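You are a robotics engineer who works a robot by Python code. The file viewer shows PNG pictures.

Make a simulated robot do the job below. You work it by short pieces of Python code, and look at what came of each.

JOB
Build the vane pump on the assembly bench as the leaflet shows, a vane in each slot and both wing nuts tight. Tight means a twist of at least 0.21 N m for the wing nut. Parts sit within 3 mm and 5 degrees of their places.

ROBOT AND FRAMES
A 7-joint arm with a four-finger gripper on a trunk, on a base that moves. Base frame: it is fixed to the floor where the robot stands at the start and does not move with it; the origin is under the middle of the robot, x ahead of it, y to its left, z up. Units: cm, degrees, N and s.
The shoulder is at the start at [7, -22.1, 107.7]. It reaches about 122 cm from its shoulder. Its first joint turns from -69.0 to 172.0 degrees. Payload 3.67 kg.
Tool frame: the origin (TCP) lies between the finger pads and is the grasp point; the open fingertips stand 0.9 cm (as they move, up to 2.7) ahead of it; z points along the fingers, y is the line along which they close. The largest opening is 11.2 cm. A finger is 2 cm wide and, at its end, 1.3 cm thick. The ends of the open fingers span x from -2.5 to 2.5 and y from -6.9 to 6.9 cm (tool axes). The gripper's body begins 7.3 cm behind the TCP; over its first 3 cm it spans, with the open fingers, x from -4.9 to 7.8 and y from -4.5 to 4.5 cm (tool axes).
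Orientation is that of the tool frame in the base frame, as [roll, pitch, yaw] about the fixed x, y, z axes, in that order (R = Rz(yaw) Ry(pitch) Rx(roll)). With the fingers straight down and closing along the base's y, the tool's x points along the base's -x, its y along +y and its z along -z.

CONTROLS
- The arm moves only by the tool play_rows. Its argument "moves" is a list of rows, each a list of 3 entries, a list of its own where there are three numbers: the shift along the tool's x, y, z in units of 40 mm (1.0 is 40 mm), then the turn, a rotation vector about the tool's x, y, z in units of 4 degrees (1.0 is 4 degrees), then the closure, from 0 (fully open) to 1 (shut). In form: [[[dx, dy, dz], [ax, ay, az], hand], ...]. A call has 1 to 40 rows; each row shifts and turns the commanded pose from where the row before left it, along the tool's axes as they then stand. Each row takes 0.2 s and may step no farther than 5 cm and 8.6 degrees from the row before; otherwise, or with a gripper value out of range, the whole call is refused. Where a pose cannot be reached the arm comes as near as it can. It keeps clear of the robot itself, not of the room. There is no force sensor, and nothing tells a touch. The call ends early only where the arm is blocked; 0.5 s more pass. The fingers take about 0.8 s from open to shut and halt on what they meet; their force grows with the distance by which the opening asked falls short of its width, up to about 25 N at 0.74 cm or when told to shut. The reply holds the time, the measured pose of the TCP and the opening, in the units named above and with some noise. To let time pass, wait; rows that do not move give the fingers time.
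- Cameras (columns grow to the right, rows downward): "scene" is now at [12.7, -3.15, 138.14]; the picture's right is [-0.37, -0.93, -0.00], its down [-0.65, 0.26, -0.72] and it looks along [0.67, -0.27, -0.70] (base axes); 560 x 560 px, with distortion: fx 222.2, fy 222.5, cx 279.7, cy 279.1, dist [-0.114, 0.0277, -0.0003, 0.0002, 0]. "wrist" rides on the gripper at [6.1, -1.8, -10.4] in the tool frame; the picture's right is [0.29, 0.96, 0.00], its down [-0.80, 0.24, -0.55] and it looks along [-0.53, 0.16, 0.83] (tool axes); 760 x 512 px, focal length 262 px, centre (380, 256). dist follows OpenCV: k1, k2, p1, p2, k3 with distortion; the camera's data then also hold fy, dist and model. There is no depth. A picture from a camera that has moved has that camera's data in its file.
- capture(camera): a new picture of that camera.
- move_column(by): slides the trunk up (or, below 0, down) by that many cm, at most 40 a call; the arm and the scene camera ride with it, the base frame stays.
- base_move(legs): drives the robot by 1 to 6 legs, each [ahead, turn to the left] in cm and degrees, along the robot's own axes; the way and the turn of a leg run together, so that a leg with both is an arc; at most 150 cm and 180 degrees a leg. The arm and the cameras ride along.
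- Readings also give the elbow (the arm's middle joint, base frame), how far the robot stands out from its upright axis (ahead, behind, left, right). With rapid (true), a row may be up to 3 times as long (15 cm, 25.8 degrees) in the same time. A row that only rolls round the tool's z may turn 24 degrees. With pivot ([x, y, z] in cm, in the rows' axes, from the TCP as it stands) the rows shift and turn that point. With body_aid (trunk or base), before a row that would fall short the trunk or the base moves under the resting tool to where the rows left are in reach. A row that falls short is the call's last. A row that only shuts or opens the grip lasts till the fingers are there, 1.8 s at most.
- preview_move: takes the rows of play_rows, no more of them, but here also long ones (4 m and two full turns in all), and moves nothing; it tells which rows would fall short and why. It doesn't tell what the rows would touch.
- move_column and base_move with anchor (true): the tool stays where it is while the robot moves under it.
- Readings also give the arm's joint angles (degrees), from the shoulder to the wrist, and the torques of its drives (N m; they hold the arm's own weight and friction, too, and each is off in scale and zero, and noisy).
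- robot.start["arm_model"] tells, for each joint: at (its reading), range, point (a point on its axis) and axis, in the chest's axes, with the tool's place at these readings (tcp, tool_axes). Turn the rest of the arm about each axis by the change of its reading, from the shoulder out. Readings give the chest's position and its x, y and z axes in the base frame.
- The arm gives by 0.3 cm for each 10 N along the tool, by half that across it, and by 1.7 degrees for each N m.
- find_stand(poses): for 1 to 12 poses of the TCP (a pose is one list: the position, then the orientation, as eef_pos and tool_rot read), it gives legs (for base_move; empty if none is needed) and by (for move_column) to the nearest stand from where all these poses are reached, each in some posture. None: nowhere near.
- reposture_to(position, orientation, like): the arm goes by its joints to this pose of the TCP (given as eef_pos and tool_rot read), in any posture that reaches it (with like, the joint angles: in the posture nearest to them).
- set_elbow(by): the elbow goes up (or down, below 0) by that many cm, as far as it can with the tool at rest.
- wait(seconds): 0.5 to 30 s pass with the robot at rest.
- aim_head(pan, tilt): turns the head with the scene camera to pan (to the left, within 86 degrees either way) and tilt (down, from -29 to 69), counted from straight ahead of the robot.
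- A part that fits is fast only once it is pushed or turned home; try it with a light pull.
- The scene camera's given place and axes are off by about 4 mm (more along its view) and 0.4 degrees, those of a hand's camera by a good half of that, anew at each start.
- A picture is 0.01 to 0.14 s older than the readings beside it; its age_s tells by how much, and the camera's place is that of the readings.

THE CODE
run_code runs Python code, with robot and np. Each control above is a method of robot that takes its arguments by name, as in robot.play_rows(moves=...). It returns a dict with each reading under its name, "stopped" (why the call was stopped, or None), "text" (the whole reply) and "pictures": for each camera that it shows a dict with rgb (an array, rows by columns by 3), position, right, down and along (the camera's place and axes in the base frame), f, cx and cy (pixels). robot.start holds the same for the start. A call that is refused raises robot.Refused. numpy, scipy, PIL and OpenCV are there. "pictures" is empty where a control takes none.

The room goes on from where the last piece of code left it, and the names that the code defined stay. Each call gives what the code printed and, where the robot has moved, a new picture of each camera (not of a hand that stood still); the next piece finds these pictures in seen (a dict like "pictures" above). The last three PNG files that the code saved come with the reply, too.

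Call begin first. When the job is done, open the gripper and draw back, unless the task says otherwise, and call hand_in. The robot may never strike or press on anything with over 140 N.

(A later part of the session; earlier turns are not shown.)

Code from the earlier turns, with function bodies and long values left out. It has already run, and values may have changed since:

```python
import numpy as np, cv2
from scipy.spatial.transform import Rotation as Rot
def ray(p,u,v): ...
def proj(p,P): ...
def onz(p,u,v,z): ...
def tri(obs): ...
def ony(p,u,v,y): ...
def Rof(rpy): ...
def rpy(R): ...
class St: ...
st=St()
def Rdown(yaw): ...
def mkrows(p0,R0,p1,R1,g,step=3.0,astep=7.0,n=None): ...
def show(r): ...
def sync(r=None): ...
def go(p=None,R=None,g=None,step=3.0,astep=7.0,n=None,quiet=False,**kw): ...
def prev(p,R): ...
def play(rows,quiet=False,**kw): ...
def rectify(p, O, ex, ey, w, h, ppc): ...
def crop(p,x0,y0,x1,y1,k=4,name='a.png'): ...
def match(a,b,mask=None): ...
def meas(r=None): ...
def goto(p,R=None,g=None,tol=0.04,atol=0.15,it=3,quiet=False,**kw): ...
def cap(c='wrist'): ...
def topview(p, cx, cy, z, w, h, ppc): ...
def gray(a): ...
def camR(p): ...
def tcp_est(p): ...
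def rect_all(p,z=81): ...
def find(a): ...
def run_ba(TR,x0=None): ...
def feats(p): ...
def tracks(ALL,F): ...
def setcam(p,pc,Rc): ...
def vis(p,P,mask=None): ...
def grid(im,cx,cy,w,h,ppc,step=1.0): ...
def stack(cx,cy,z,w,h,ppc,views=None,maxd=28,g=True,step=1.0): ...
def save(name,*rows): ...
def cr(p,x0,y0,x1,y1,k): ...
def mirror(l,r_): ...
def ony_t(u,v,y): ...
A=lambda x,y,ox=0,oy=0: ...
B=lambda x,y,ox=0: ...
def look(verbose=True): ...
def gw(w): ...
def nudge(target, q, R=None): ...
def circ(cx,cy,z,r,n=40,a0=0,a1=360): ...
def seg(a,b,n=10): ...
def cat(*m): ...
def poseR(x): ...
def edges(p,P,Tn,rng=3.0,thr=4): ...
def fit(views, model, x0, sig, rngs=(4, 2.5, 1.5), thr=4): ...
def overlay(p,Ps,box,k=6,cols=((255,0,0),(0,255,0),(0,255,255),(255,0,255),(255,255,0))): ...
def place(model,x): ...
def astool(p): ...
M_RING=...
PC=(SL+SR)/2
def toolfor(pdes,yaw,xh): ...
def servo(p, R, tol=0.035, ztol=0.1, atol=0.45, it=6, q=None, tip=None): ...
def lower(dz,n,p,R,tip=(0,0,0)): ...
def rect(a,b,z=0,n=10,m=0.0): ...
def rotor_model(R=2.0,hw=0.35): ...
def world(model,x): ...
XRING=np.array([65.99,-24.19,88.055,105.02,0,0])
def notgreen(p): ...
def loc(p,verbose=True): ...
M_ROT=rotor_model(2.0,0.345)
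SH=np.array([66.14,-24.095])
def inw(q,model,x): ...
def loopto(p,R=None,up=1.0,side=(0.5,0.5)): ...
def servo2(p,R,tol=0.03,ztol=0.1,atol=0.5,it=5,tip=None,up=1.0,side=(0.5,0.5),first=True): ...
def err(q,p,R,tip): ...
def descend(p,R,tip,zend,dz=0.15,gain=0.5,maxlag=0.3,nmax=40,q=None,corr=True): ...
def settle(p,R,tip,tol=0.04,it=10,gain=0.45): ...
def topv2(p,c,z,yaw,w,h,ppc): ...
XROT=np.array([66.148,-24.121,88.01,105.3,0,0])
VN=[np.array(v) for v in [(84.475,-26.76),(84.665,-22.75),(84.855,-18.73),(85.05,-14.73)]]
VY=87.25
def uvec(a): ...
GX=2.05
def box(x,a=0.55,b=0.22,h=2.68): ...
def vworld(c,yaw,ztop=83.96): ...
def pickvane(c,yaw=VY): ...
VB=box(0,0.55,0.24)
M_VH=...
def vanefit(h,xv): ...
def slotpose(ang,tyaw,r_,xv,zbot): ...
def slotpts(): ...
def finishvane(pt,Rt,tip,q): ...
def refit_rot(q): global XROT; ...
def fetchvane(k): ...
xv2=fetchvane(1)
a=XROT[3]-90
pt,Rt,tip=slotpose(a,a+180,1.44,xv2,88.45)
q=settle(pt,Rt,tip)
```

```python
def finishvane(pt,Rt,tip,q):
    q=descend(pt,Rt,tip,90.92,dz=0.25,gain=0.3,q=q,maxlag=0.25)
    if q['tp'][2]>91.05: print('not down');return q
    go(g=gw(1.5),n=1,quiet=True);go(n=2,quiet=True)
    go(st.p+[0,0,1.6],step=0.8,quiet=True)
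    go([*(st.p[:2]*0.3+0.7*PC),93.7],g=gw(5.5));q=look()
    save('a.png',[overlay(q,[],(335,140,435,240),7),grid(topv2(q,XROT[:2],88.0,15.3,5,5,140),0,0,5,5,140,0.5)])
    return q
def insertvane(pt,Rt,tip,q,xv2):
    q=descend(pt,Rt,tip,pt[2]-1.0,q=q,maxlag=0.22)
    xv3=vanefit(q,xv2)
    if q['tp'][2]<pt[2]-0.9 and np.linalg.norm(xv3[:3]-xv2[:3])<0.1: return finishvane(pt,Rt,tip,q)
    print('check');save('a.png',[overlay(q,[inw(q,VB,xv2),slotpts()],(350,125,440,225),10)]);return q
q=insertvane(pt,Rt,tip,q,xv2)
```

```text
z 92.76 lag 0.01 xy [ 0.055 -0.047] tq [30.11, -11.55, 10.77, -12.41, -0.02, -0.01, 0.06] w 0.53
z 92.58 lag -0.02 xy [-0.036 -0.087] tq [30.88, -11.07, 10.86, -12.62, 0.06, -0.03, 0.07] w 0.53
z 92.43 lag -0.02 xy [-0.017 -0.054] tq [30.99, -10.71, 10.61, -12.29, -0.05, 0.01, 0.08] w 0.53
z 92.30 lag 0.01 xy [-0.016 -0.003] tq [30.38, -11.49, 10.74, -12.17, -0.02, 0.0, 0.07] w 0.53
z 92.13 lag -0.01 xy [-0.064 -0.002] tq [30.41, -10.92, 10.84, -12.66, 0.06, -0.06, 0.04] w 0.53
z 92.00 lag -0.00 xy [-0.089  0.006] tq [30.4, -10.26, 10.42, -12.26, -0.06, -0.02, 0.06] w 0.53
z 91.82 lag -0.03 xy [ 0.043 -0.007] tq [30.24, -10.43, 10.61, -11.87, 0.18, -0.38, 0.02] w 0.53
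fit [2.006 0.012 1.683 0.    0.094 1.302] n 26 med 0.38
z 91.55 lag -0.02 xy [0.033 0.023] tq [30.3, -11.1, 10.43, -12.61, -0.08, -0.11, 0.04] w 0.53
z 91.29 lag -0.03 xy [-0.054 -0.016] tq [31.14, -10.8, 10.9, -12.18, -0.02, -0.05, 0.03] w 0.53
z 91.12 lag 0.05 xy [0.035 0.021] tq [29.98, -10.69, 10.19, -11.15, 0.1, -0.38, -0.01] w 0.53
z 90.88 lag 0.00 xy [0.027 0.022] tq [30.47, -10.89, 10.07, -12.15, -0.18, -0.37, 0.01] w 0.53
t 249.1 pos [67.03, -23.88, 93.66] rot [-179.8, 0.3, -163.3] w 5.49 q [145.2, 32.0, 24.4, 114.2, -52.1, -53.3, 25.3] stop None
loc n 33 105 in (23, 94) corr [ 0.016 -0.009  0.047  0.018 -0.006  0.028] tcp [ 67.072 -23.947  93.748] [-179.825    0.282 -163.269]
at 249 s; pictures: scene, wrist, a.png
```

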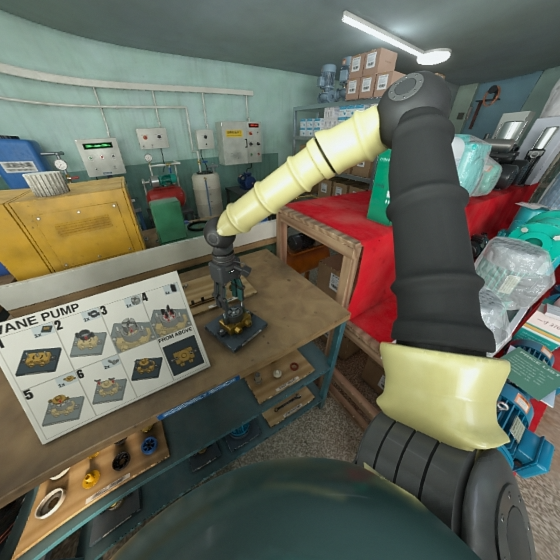

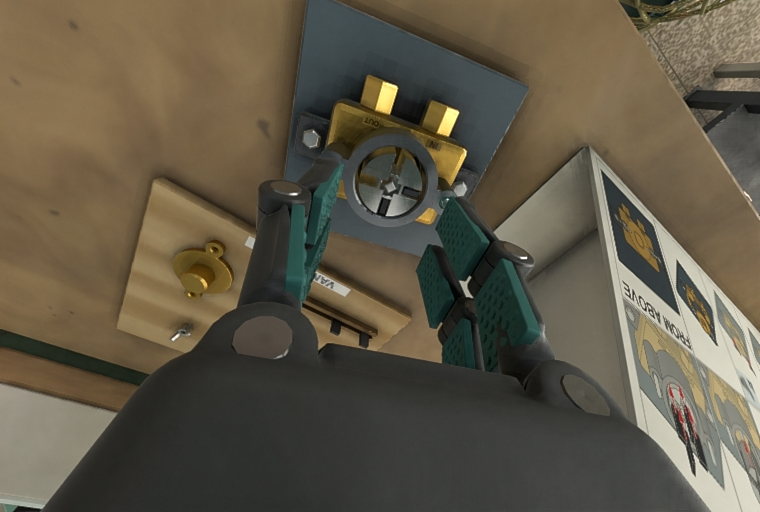

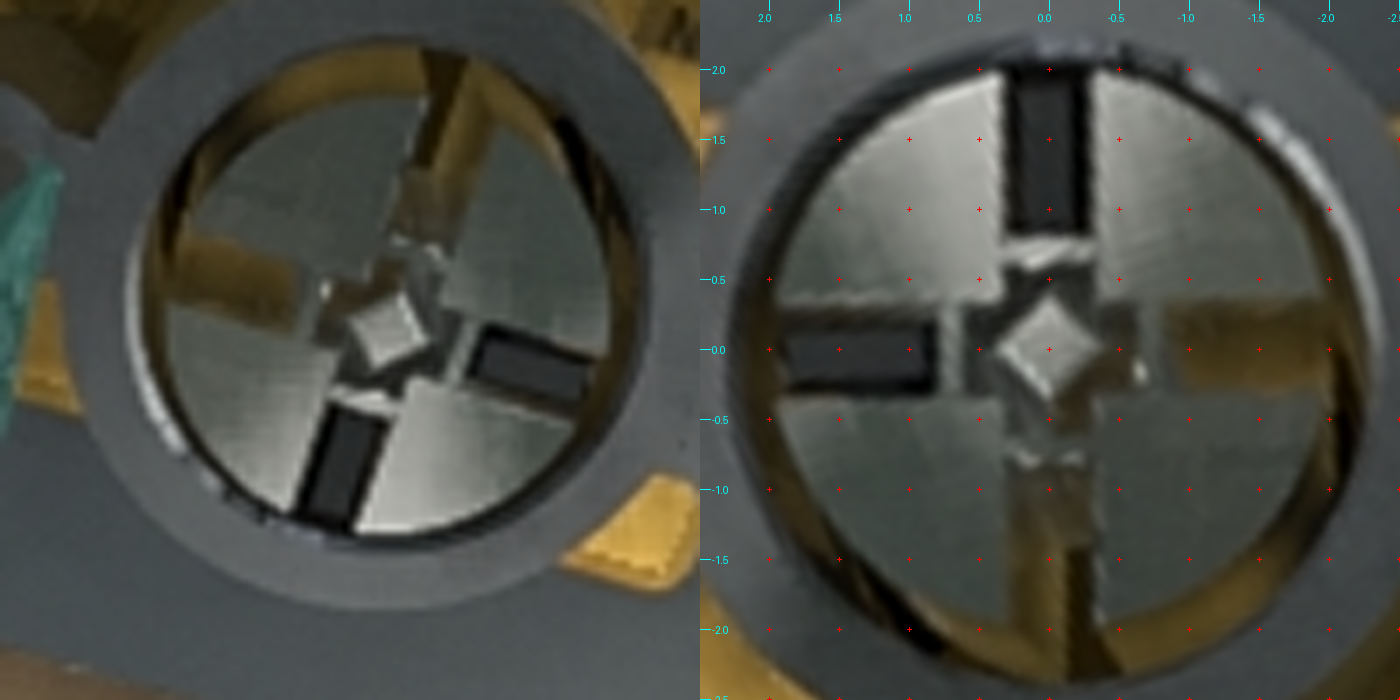

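```python
refit_rot(q)
xv2=fetchvane(2)
a=XROT[3]+90
pt,Rt,tip=slotpose(a,a,1.47,xv2,88.45)
go(pt+[0,0,2],Rt)
q=settle(pt,Rt,tip)
save('a.png',[overlay(q,[inw(q,VB,xv2),slotpts()],(350,135,440,235),10)])
```

```text
fit [ 66.104 -24.103  88.008 106.32    0.      0.   ] n 88 med 0.19
fit [ 65.983 -24.179  88.055 105.01    0.      0.   ] n 112 med 0.11
 e [-0.18   0.254 -0.379]
 e [-0.033 -0.057  0.071]
 e [-0.01  -0.036 -0.045]
t 257.2 pos [84.68, -20.84, 85.82] rot [179.9, 0.4, 87.4] w 0.52 q [130.7, 7.5, 10.3, 86.9, -18.3, -46.0, 106.7] stop None
loc n 27 36 in (14, 20) corr [-0.001 -0.021 -0.042 -0.049  0.009  0.006] tcp [ 84.779 -20.831  85.687] [179.895   0.361  87.392]
expected in hand [ 2.113 -0.023  1.713  0.     0.     0.   ]
t 259.3 pos [84.86, -20.7, 90.01] rot [180.0, 0.3, 87.4] w 0.52 q [133.7, 7.4, 10.4, 86.5, -17.2, -49.3, 105.9] stop None
fit [ 2.03   0.034  1.712  0.     0.064 -0.45 ] n 24 med 0.16
t 265.9 pos [66.7, -24.21, 94.93] rot [179.9, -0.1, -163.7] w 0.52 q [146.4, 32.4, 24.6, 114.2, -51.1, -54.9, 25.1] stop None
 e [-0.073  0.143 -2.159]
 e [ 0.094  0.088 -0.181]
 e [ 0.103  0.002 -0.173]
 e [-0.008 -0.055 -0.053]
 e [-0.066 -0.089 -0.035]
 e [-0.073 -0.095 -0.034]
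 e [-0.036  0.035  0.002]
 e [-0.035  0.024  0.005]
 e [-0.036  0.028  0.001]
 e [-0.038  0.031  0.003]
at 270 s; pictures: scene, wrist, b.png, a.png
```

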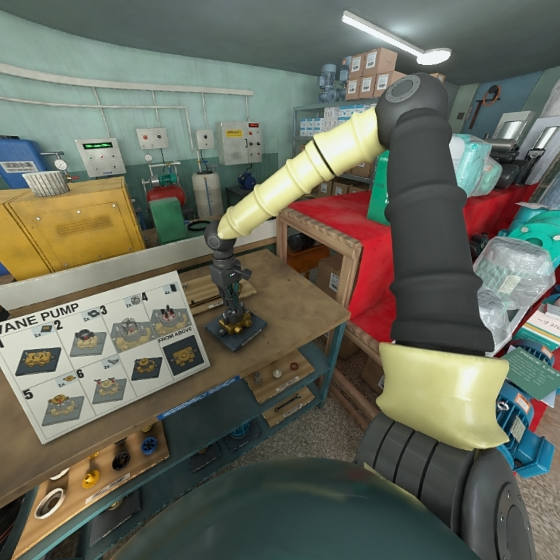

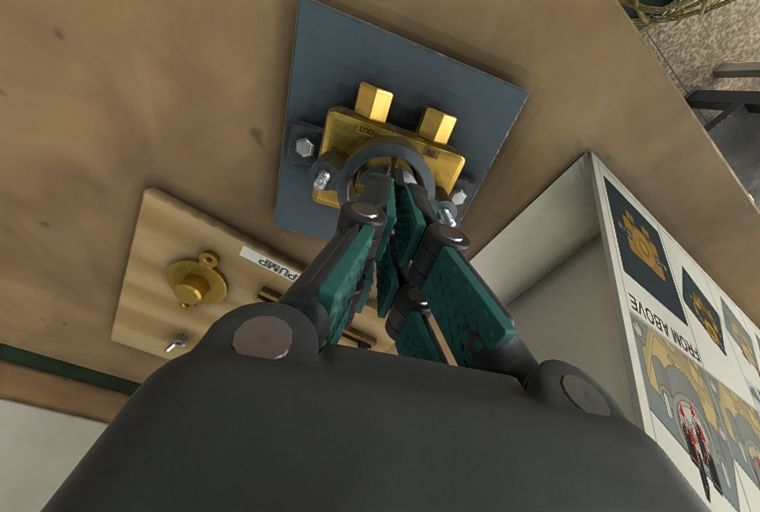

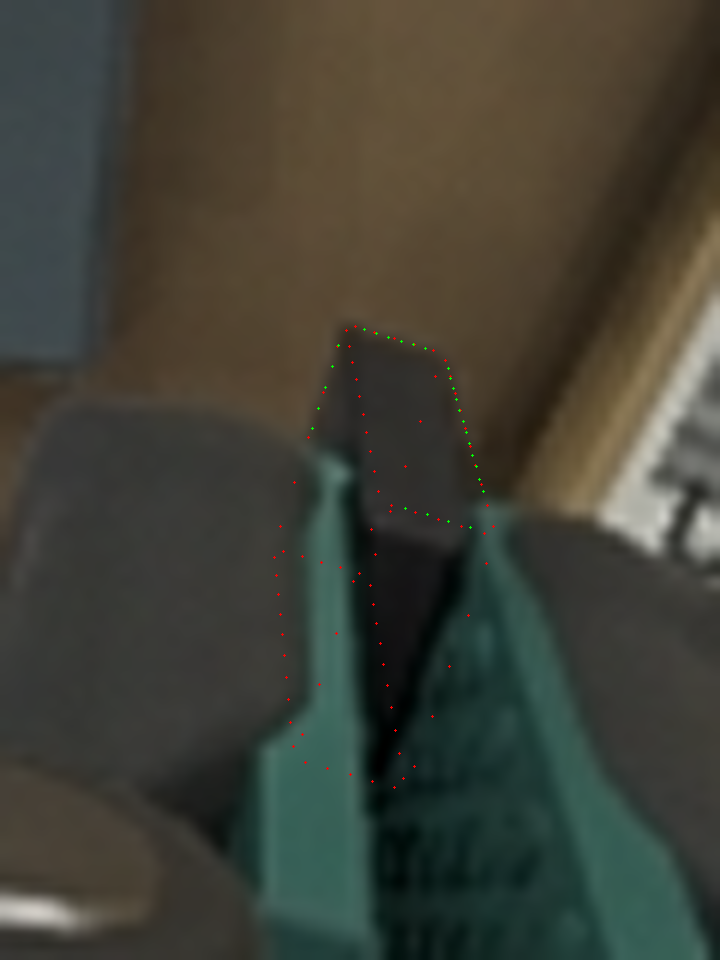

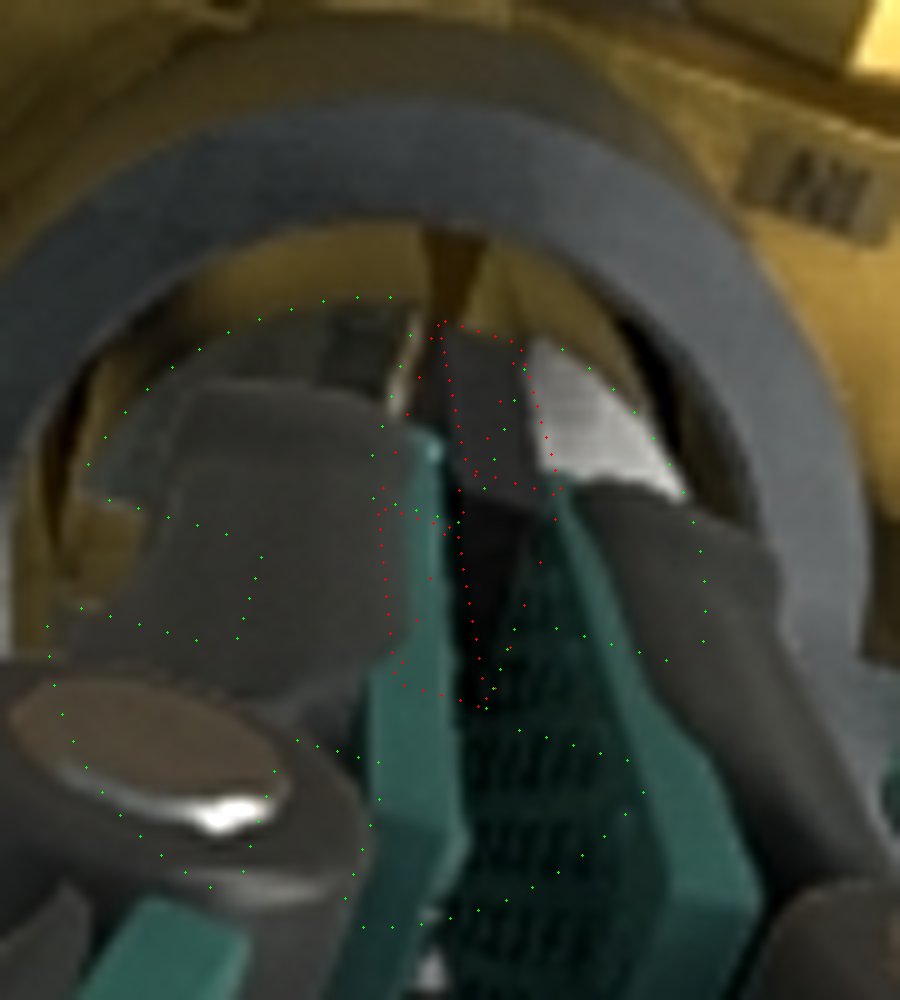

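```python
q=insertvane(pt,Rt,tip,q,xv2)
```

```text
z 92.77 lag 0.09 xy [-0.019 -0.187] tq [28.62, -12.1, 10.75, -12.07, 0.09, -0.11, 0.07] w 0.52
z 92.63 lag 0.09 xy [-0.052  0.012] tq [29.29, -12.69, 10.74, -12.03, 0.0, -0.09, 0.07] w 0.52
z 92.50 lag 0.11 xy [ 0.009 -0.029] tq [29.15, -12.47, 10.5, -11.96, -0.01, -0.04, 0.05] w 0.52
z 92.39 lag 0.16 xy [-0.003  0.012] tq [28.86, -12.85, 10.77, -11.76, 0.08, -0.14, 0.02] w 0.52
z 92.14 lag 0.06 xy [0.067 0.036] tq [28.65, -11.73, 10.72, -12.1, 0.05, -0.14, 0.02] w 0.52
z 91.99 lag 0.06 xy [-0.007 -0.027] tq [29.43, -12.11, 10.81, -11.44, 0.0, -0.03, 0.07] w 0.52
z 91.81 lag 0.02 xy [0.031 0.   ] tq [28.75, -11.64, 10.79, -12.03, 0.02, -0.07, 0.03] w 0.52
fit [ 2.001  0.02   1.714 -0.    -0.1   -0.128] n 23 med 0.21
z 91.54 lag -0.02 xy [ 0.073 -0.012] tq [29.59, -12.47, 10.76, -11.62, 0.03, -0.06, 0.06] w 0.52
z 91.31 lag 0.01 xy [-0.039 -0.004] tq [29.4, -11.49, 10.33, -11.71, -0.12, -0.12, 0.08] w 0.52
z 91.03 lag -0.02 xy [0.004 0.055] tq [28.9, -11.94, 10.11, -12.26, -0.2, -0.13, 0.07] w 0.52
z 91.01 lag 0.07 xy [-0.025  0.054] tq [28.54, -11.23, 9.77, -12.69, -0.11, -0.17, -0.02] w 0.52
z 90.89 lag 0.04 xy [-0.021  0.05 ] tq [29.0, -12.19, 9.9, -12.11, -0.4, -0.24, 0.05] w 0.52
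t 279.9 pos [66.06, -24.27, 93.98] rot [-179.8, 0.1, -163.8] w 5.5 q [146.0, 32.7, 24.2, 115.5, -52.9, -53.5, 26.6] stop None
loc n 38 97 in (29, 92) corr [-0.039  0.026 -0.055  0.01  -0.027 -0.006] tcp [ 66.104 -24.237  93.924] [-179.793    0.157 -163.813]
at 280 s; pictures: scene, wrist, a.png
```

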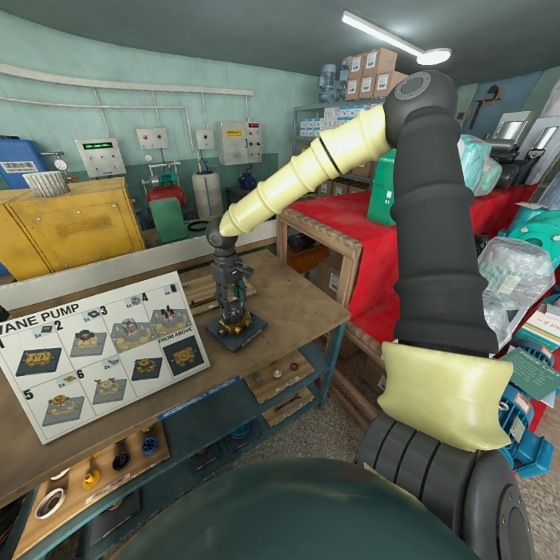

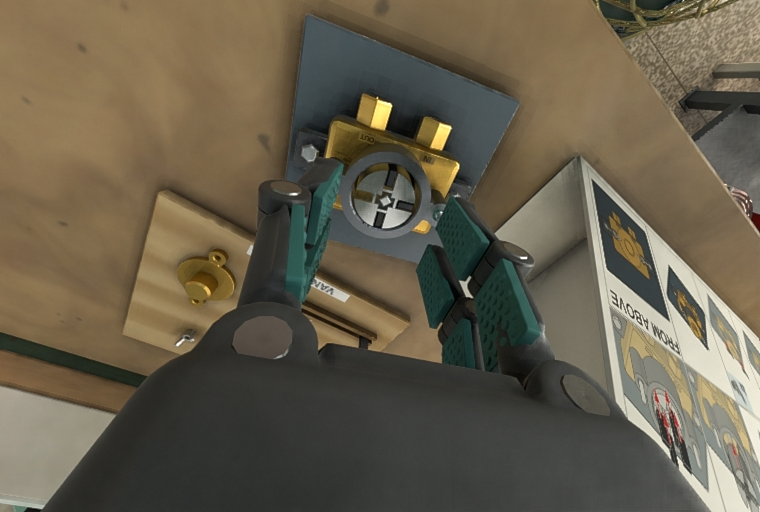

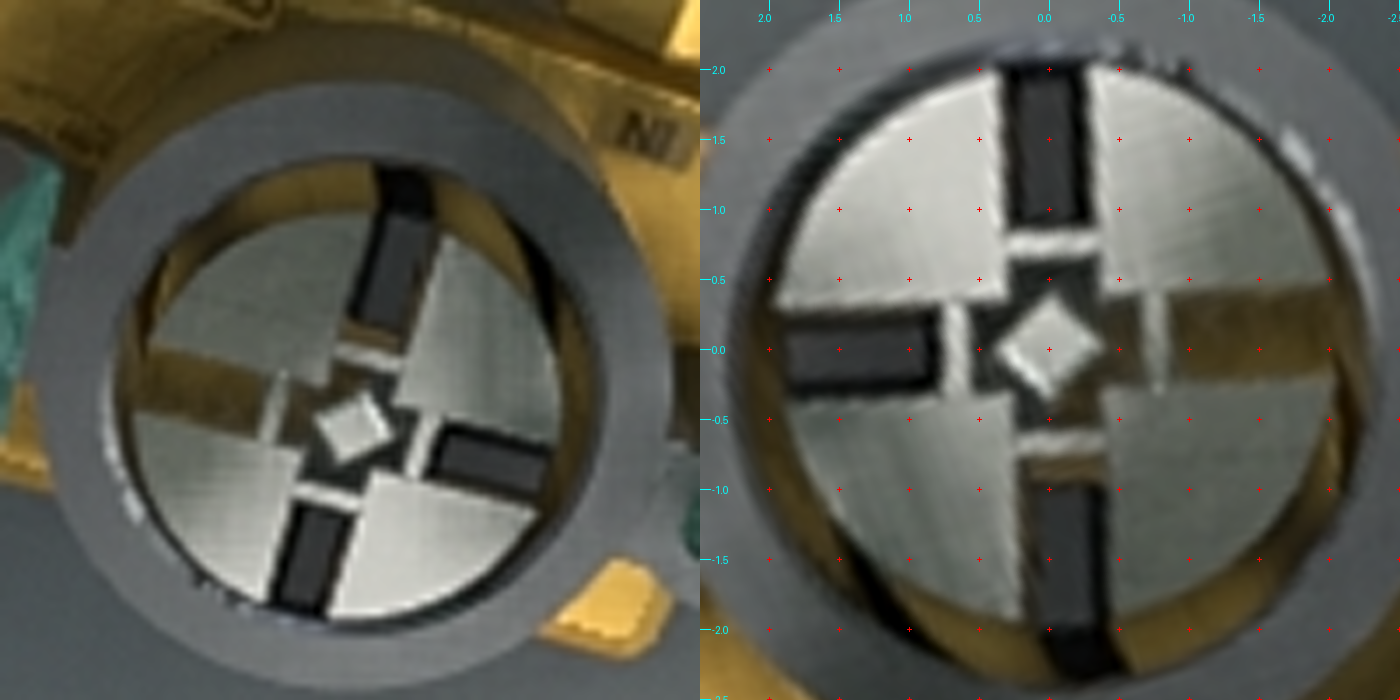

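```python
refit_rot(q)
xv2=fetchvane(3)
a=XROT[3]+180
pt,Rt,tip=slotpose(a,a,1.45,xv2,88.45)
go([70,-26,95],Rdown(195),quiet=True)
go(pt+[0,0,2],Rt)
q=settle(pt,Rt,tip)
save('a.png',[overlay(q,[inw(q,VB,xv2),slotpts()],(350,135,440,235),10)])
```

```text
fit [ 66.158 -24.128  88.008 107.913   0.     -0.   ] n 88 med 0.21
fit [ 65.992 -24.18   88.06  105.011  -0.     -0.   ] n 103 med 0.12
 e [-0.337  0.244 -0.141]
 e [ 0.019 -0.001 -0.149]
 e [-0.121 -0.082 -0.034]
 e [ 0.028 -0.015  0.049]
t 289.3 pos [84.99, -16.78, 85.52] rot [-180.0, 0.2, 87.0] w 0.52 q [130.2, 5.0, 12.0, 86.1, -17.2, -46.4, 109.0] stop None
loc n 4 42 in (2, 39) corr [-0.069 -0.062  0.042 -0.     0.019  0.028] tcp [ 84.922 -16.797  85.603] [-179.972    0.189   87.071]
expected in hand [2.077 0.023 1.636 0.    0.    0.   ]
t 291.4 pos [84.81, -16.92, 90.38] rot [-180.0, 0.2, 87.0] w 0.52 q [133.6, 5.6, 12.5, 86.2, -17.0, -49.9, 108.8] stop None
fit [ 1.946  0.025  1.632 -0.    -0.117  0.712] n 27 med 0.12
t 300.4 pos [66.18, -23.65, 95.13] rot [-179.8, 0.0, -72.1] w 0.52 q [138.1, 43.3, 39.3, 115.2, -63.6, -66.0, -56.8] stop None
 e [-0.142  0.09  -2.265]
 e [-0.052  0.087 -0.149]
 e [-0.114  0.047 -0.031]
 e [ 0.029 -0.032 -0.007]
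 e [ 0.024 -0.026 -0.015]
at 303 s; pictures: scene, wrist, b.png, a.png
```

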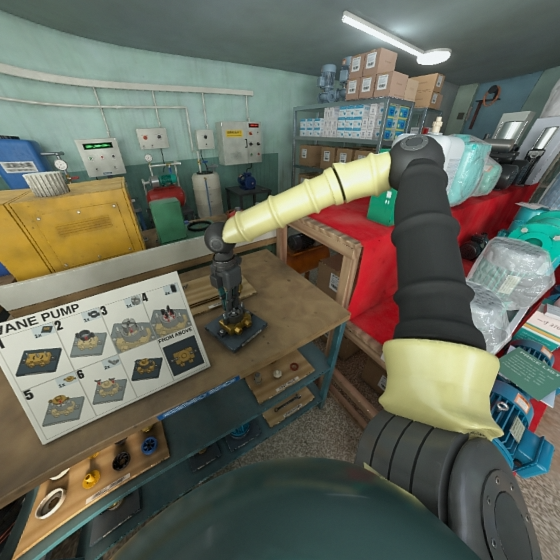

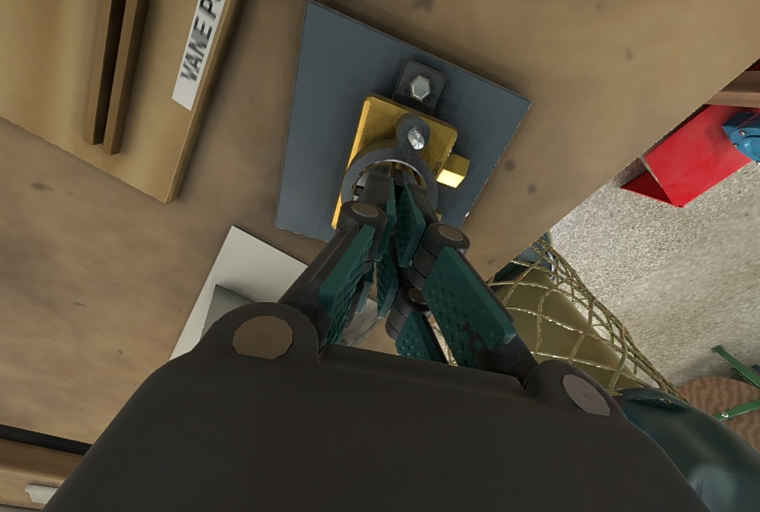

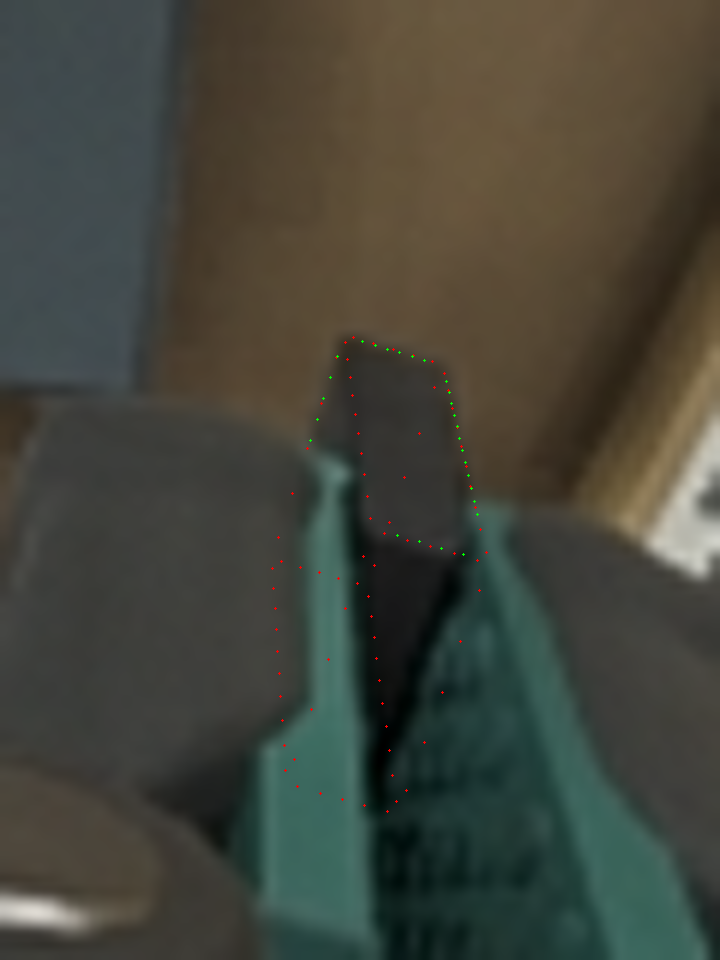

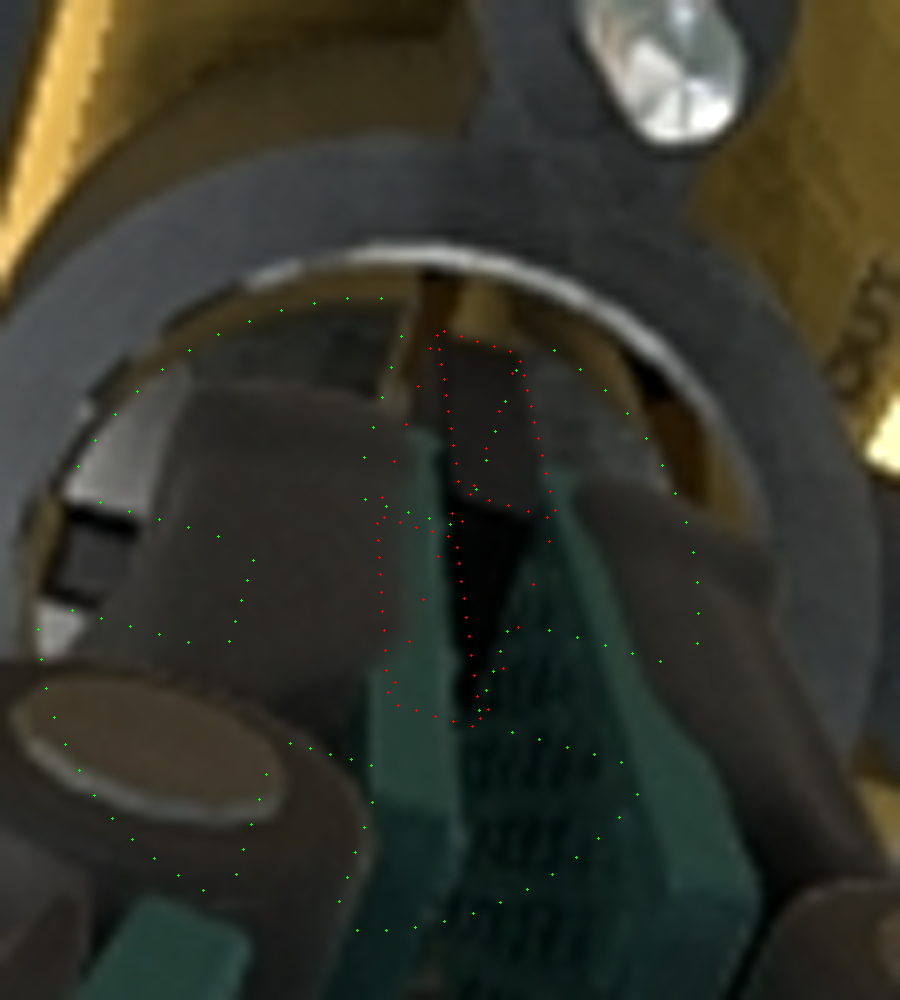

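```python
q=descend(pt,Rt,tip,pt[2]-1.0,q=q,maxlag=0.22)
xv3=vanefit(q,xv2)
if q['tp'][2]<pt[2]-0.9 and np.linalg.norm(xv3[:3]-xv2[:3])<0.1:
    pt2=pt+0.09*uvec(a-90)
    q=finishvane(pt2,Rt,tip,q)
    refit_rot(q)
```

```text
z 92.62 lag -0.00 xy [0.022 0.015] tq [28.88, -13.4, 14.01, -9.51, -0.05, -0.01, 0.03] w 0.52
z 92.47 lag -0.01 xy [0.08  0.006] tq [29.51, -13.42, 13.92, -9.16, -0.01, -0.01, 0.03] w 0.52
z 92.33 lag 0.01 xy [ 0.002 -0.005] tq [28.95, -13.71, 13.76, -8.79, -0.05, 0.02, 0.07] w 0.52
z 92.24 lag 0.06 xy [ 0.025 -0.078] tq [28.56, -13.49, 13.88, -8.9, 0.02, 0.02, 0.05] w 0.52
z 92.02 lag -0.00 xy [ 0.006 -0.006] tq [29.12, -13.24, 13.51, -9.53, -0.06, -0.06, 0.0] w 0.52
z 91.86 lag -0.01 xy [-0.031  0.068] tq [29.1, -13.12, 13.97, -9.3, -0.02, -0.01, 0.03] w 0.52
z 91.81 lag 0.03 xy [-0.028  0.016] tq [28.76, -13.48, 13.83, -9.53, -0.03, 0.07, 0.02] w 0.52
z 91.64 lag -0.06 xy [0.016 0.03 ] tq [29.02, -13.59, 13.91, -8.89, -0.02, -0.02, 0.06] w 0.52
fit [ 1.92   0.015  1.63  -0.    -0.177  1.205] n 26 med 0.14
z 91.40 lag 0.01 xy [-0.009 -0.016] tq [28.55, -14.13, 13.75, -9.19, 0.23, -0.28, 0.0] w 0.52
z 91.17 lag 0.03 xy [-0.035  0.038] tq [29.15, -13.81, 13.8, -8.71, -0.01, 0.01, 0.08] w 0.52
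z 91.00 lag 0.11 xy [-0.119  0.027] tq [28.94, -13.06, 14.03, -9.57, 0.05, -0.1, 0.03] w 0.52
z 90.95 lag 0.14 xy [-0.064  0.021] tq [29.4, -12.96, 13.63, -8.45, 0.05, -0.03, 0.05] w 0.52
t 312.3 pos [66.02, -24.01, 94.03] rot [-179.8, 0.1, -72.2] w 5.51 q [137.5, 43.7, 38.9, 115.7, -64.6, -65.2, -56.4] stop None
loc n 42 99 in (34, 82) corr [-0.032  0.082 -0.103  0.037 -0.021 -0.083] tcp [ 65.96  -24.007  93.902] [-179.782    0.138  -72.311]
fit [ 66.164 -24.116  88.011 107.862  -0.     -0.   ] n 88 med 0.2
fit [ 66.003 -24.184  88.059 104.965  -0.     -0.   ] n 118 med 0.15
at 312 s; pictures: scene, wrist, a.png
```

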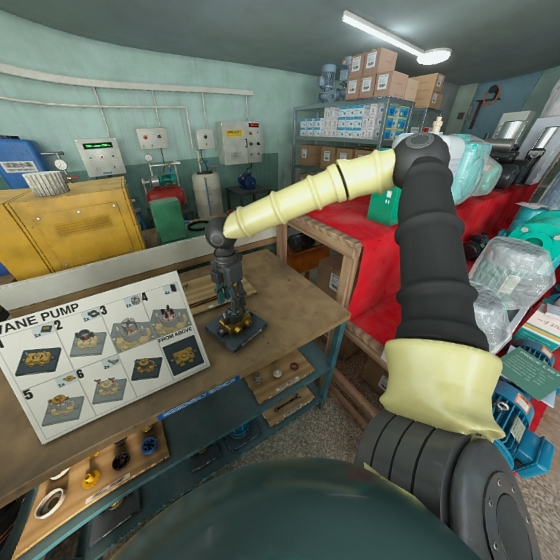

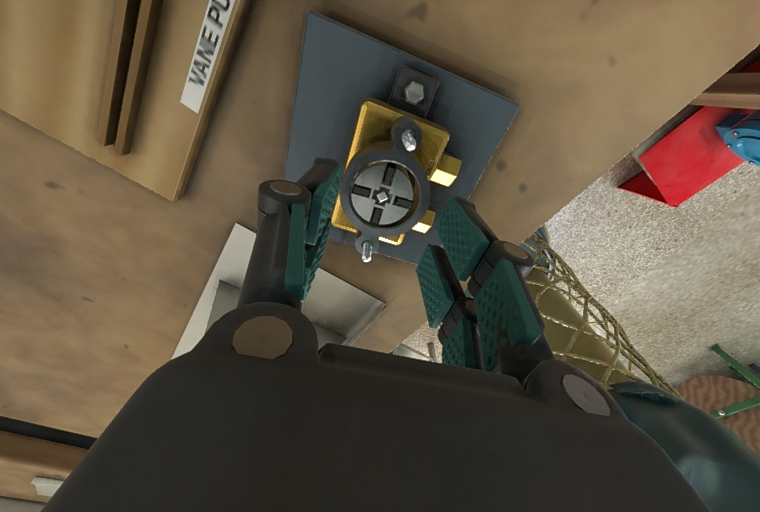

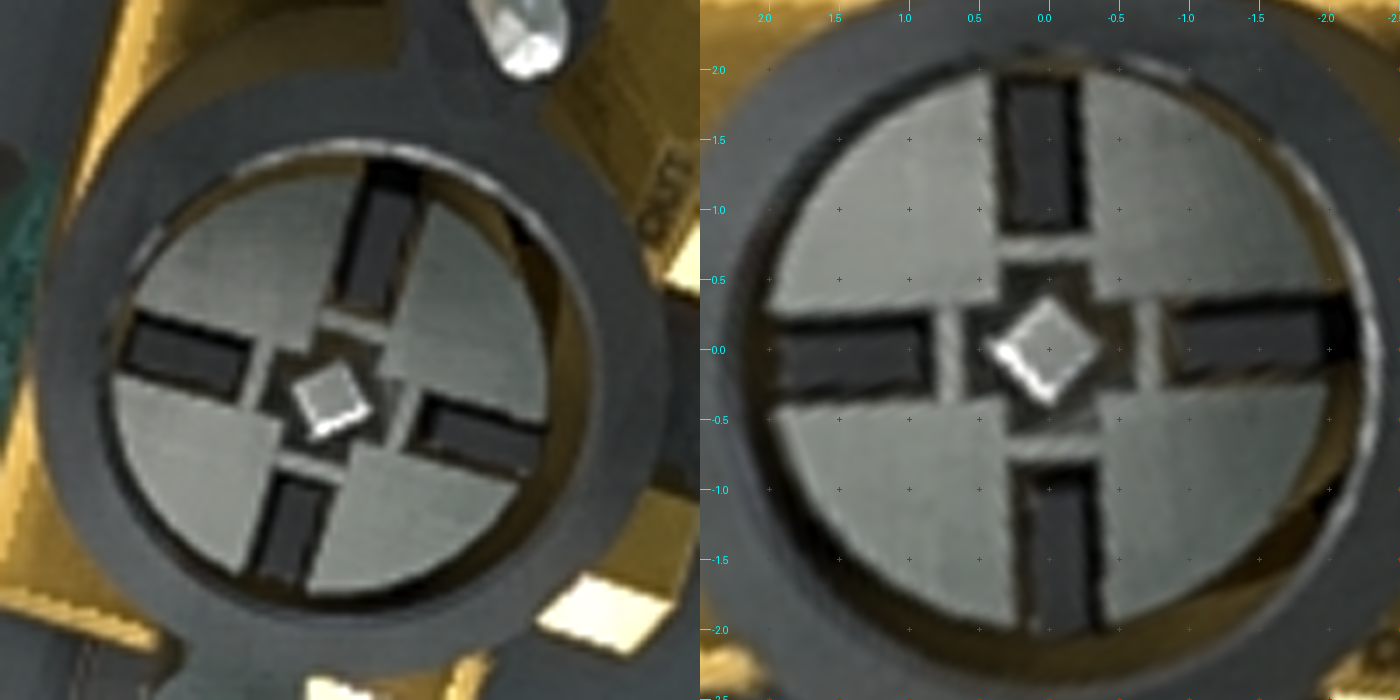

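```python
FV=[q]
for p,yaw in [([66,-23,92.8],270),([66.8,-24,92.8],230),([67.5,-24,92.8],195),([66.5,-25,92.8],150),([66.3,-25.5,92.8],105)]:
    go(p,Rdown(yaw),g=gw(7),quiet=True);FV.append(look(False))
xo=fit(FV,M_ROT,XROT,[.2,.2,.3,3,1,1])
def vanes_now(FV,xo):
    out=[]
    for k in range(4):
        a=xo[3]+90*k;c=xo[:2]+1.42*uvec(a)[:2]
        x=fit(FV,rect(0.5,0.185,0,6,0.06),[*c,87.97,a,0,0],[.15,.1,.2,6,.01,.01],rngs=(2,1.2,1),thr=3)
        d=x[:2]-SH;a0=105+90*k
        print('  vane',k,'r %.2f'%(d@uvec(a0)[:2]),'side %.2f'%(d@uvec(a0+90)[:2]),'z %.2f'%x[2],'yaw off %.1f'%(x[3]-a0))
vanes_now(FV,xo)
im=np.mean([topv2(p,SH,87.98,15,5,5,200) for p in FV],0)
save('a.png',[grid(np.clip(im*1.3,0,255),0,0,5,5,200,0.25)])
```

```text
fit [ 66.163 -24.107  87.988 107.909   0.419  -0.243] n 527 med 0.2
fit [ 65.699 -22.731  87.966 107.949   0.      0.   ] n 143 med 0.2
  vane 0 r 1.43 side 0.07 z 87.97 yaw off 2.9
fit [ 64.729 -24.598  88.063 197.604   0.      0.   ] n 138 med 0.29
  vane 1 r 1.49 side 0.12 z 88.06 yaw off 2.6
fit [ 66.583 -25.466  87.912 289.037  -0.      0.   ] n 134 med 0.28
  vane 2 r 1.44 side 0.07 z 87.91 yaw off 4.0
fit [ 67.492 -23.673  87.971 377.828  -0.      0.   ] n 143 med 0.27
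  vane 3 r 1.41 side 0.06 z 87.97 yaw off 2.8
at 320 s; pictures: scene, wrist, a.png
```

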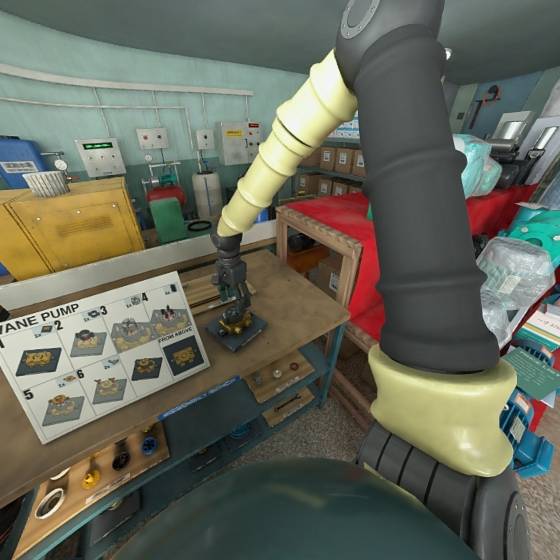

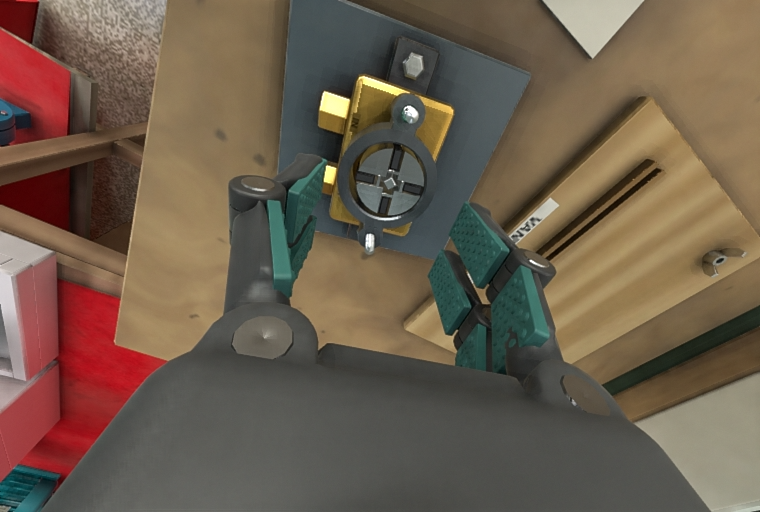

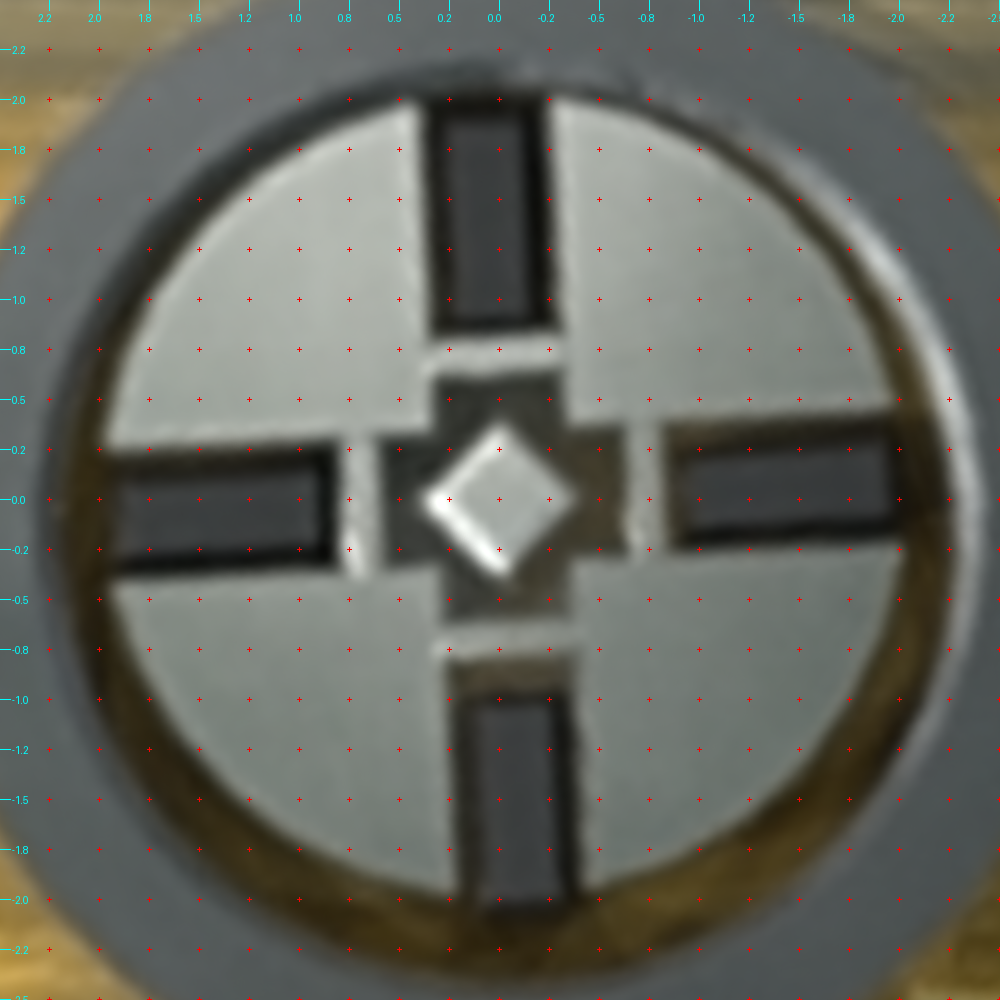

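```python
ua=152.9
Rn=Rdown(ua)@Rot.from_euler('y',-18,degrees=True).as_matrix();print(Rn)
tipn=np.array([2.45,0,2.55])
cn=np.array([*SH,88.0])+1.25*uvec(ua)
go([66.3,-25,94],Rdown(ua),g=1.0,quiet=True)
pn=cn-Rn@tipn
go(pn+[0,0,2.5],Rn)
q=settle(pn+[0,0,0.6],Rn,tipn,tol=0.08)
save('a.png',[overlay(q,[slotpts(),np.array([q['tp']+q['tR']@tipn]),cn[None]],(340,120,460,240),8)])
```

```text
[[-0.847  0.456  0.275]
 [ 0.433  0.89  -0.141]
 [-0.309  0.    -0.951]]
t 323.1 pos [66.56, -24.29, 93.64] rot [-180.0, 18.1, 152.6] w 0.0 q [154.5, 11.8, 9.0, 123.5, -58.2, -27.6, 80.1] stop None
 e [-0.201  0.127 -1.959]
 e [-0.014  0.023 -0.244]
 e [-0.002  0.009 -0.09 ]
at 325 s; pictures: scene, wrist, a.png
```

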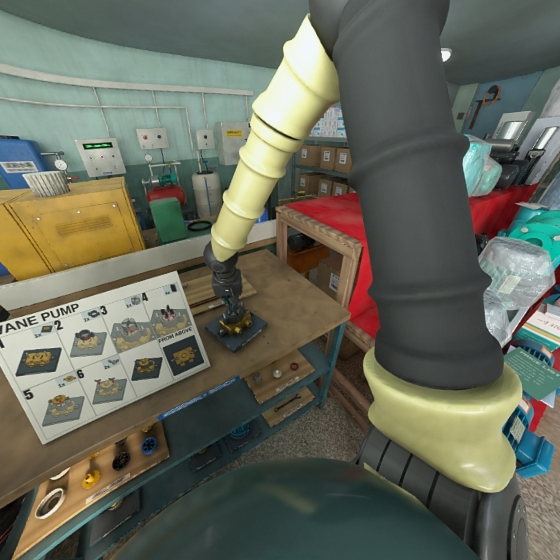

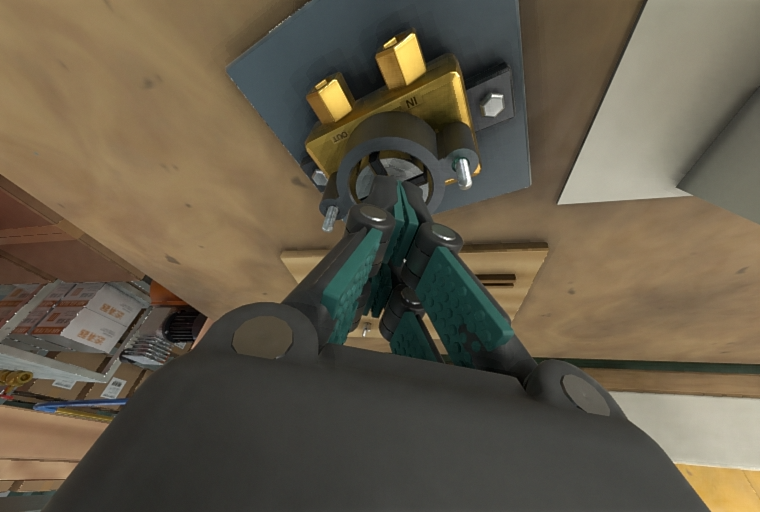

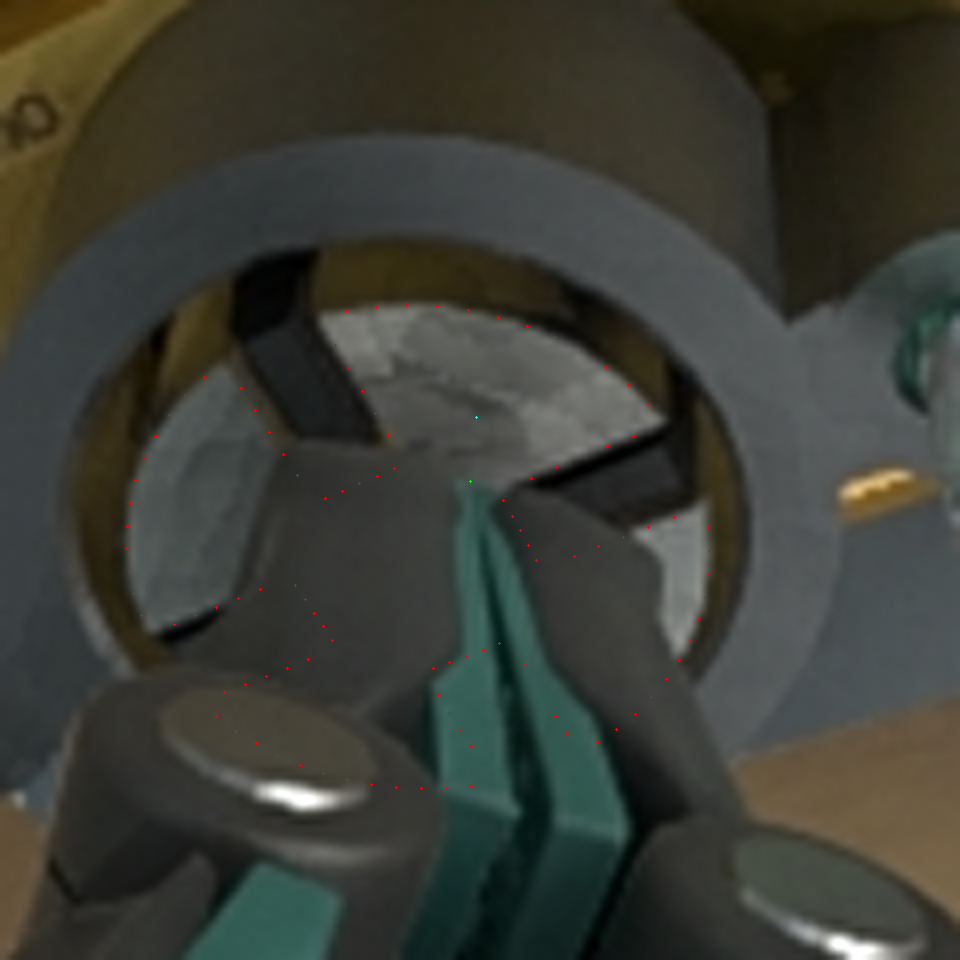

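```python
Pw=place(M_ROT,XROT)
rel=Pw[:,:2]-XROT[:2];al=rel@uvec(ua)[:2];rr=np.linalg.norm(rel,axis=1)
k=(al>1.3)
M_PART=(M_ROT[0][k],M_ROT[1][k]);print(k.sum())
import io,contextlib
def rotyaw(q,x0):
    with contextlib.redirect_stdout(io.StringIO()):
        x=fit(q,M_PART,x0,[.04,.04,.001,4,.001,.001],rngs=(2.5,1.5))
    return x
xcur=np.array([66.163,-24.107,87.99,107.9,0,0]);print(rotyaw(q,xcur))
lag0=q['tp'][2]-st.p[2]
for i in range(12):
    e=err(q,pn,Rn,tipn)*0.3
    r=go(st.p+[e[0],e[1],-0.1],quiet=True);q=look(False);lag=q['tp'][2]-st.p[2]-lag0
    e=err(q,pn,Rn,tipn)
    print('tip z %.2f lag %.2f'%(88-e[2],lag),e[:2],r['joint torques'],rotyaw(q,xcur)[[0,1,3]])
    if lag>0.14 and 88-e[2]<88.3: break
```

```text
16
[ 66.176 -24.115  87.99  108.047  -0.     -0.   ]
tip z 88.57 lag -0.02 [-0.054 -0.034] [26.69, -3.27, 3.31, -13.23, -0.24, 0.07, 0.02] [ 66.179 -24.114 108.156]
tip z 88.57 lag 0.08 [-0.063 -0.036] [26.55, -2.91, 3.54, -13.39, -0.16, -0.03, 0.01] [ 66.175 -24.118 108.026]
tip z 88.39 lag -0.00 [ 0.046 -0.07 ] [26.39, -3.77, 3.21, -13.07, -0.3, 0.07, 0.03] [ 66.175 -24.116 108.059]
tip z 88.36 lag 0.07 [ 0.043 -0.048] [26.27, -3.02, 3.35, -13.63, -0.31, 0.1, -0.01] [ 66.172 -24.115 108.07 ]
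tip z 88.20 lag 0.00 [ 0.009 -0.006] [26.91, -3.81, 3.25, -13.43, -0.25, -0.03, 0.06] [ 66.175 -24.119 107.986]
tip z 88.05 lag -0.05 [ 0.015 -0.084] [27.01, -3.71, 3.62, -13.14, -0.27, -0.01, 0.02] [ 66.17  -24.123 108.069]
tip z 87.96 lag -0.03 [0.003 0.04 ] [26.69, -3.1, 3.44, -13.58, -0.28, 0.05, 0.02] [ 66.177 -24.121 108.103]
tip z 87.94 lag 0.04 [-0.003 -0.053] [26.41, -3.03, 3.4, -13.18, -0.11, -0.09, 0.01] [ 66.172 -24.124 108.307]
tip z 87.93 lag 0.14 [-0.006 -0.053] [24.55, -3.8, 2.45, -12.04, -0.27, -0.07, 0.07] [ 66.175 -24.124 108.291]
at 329 s; pictures: scene, wrist
```

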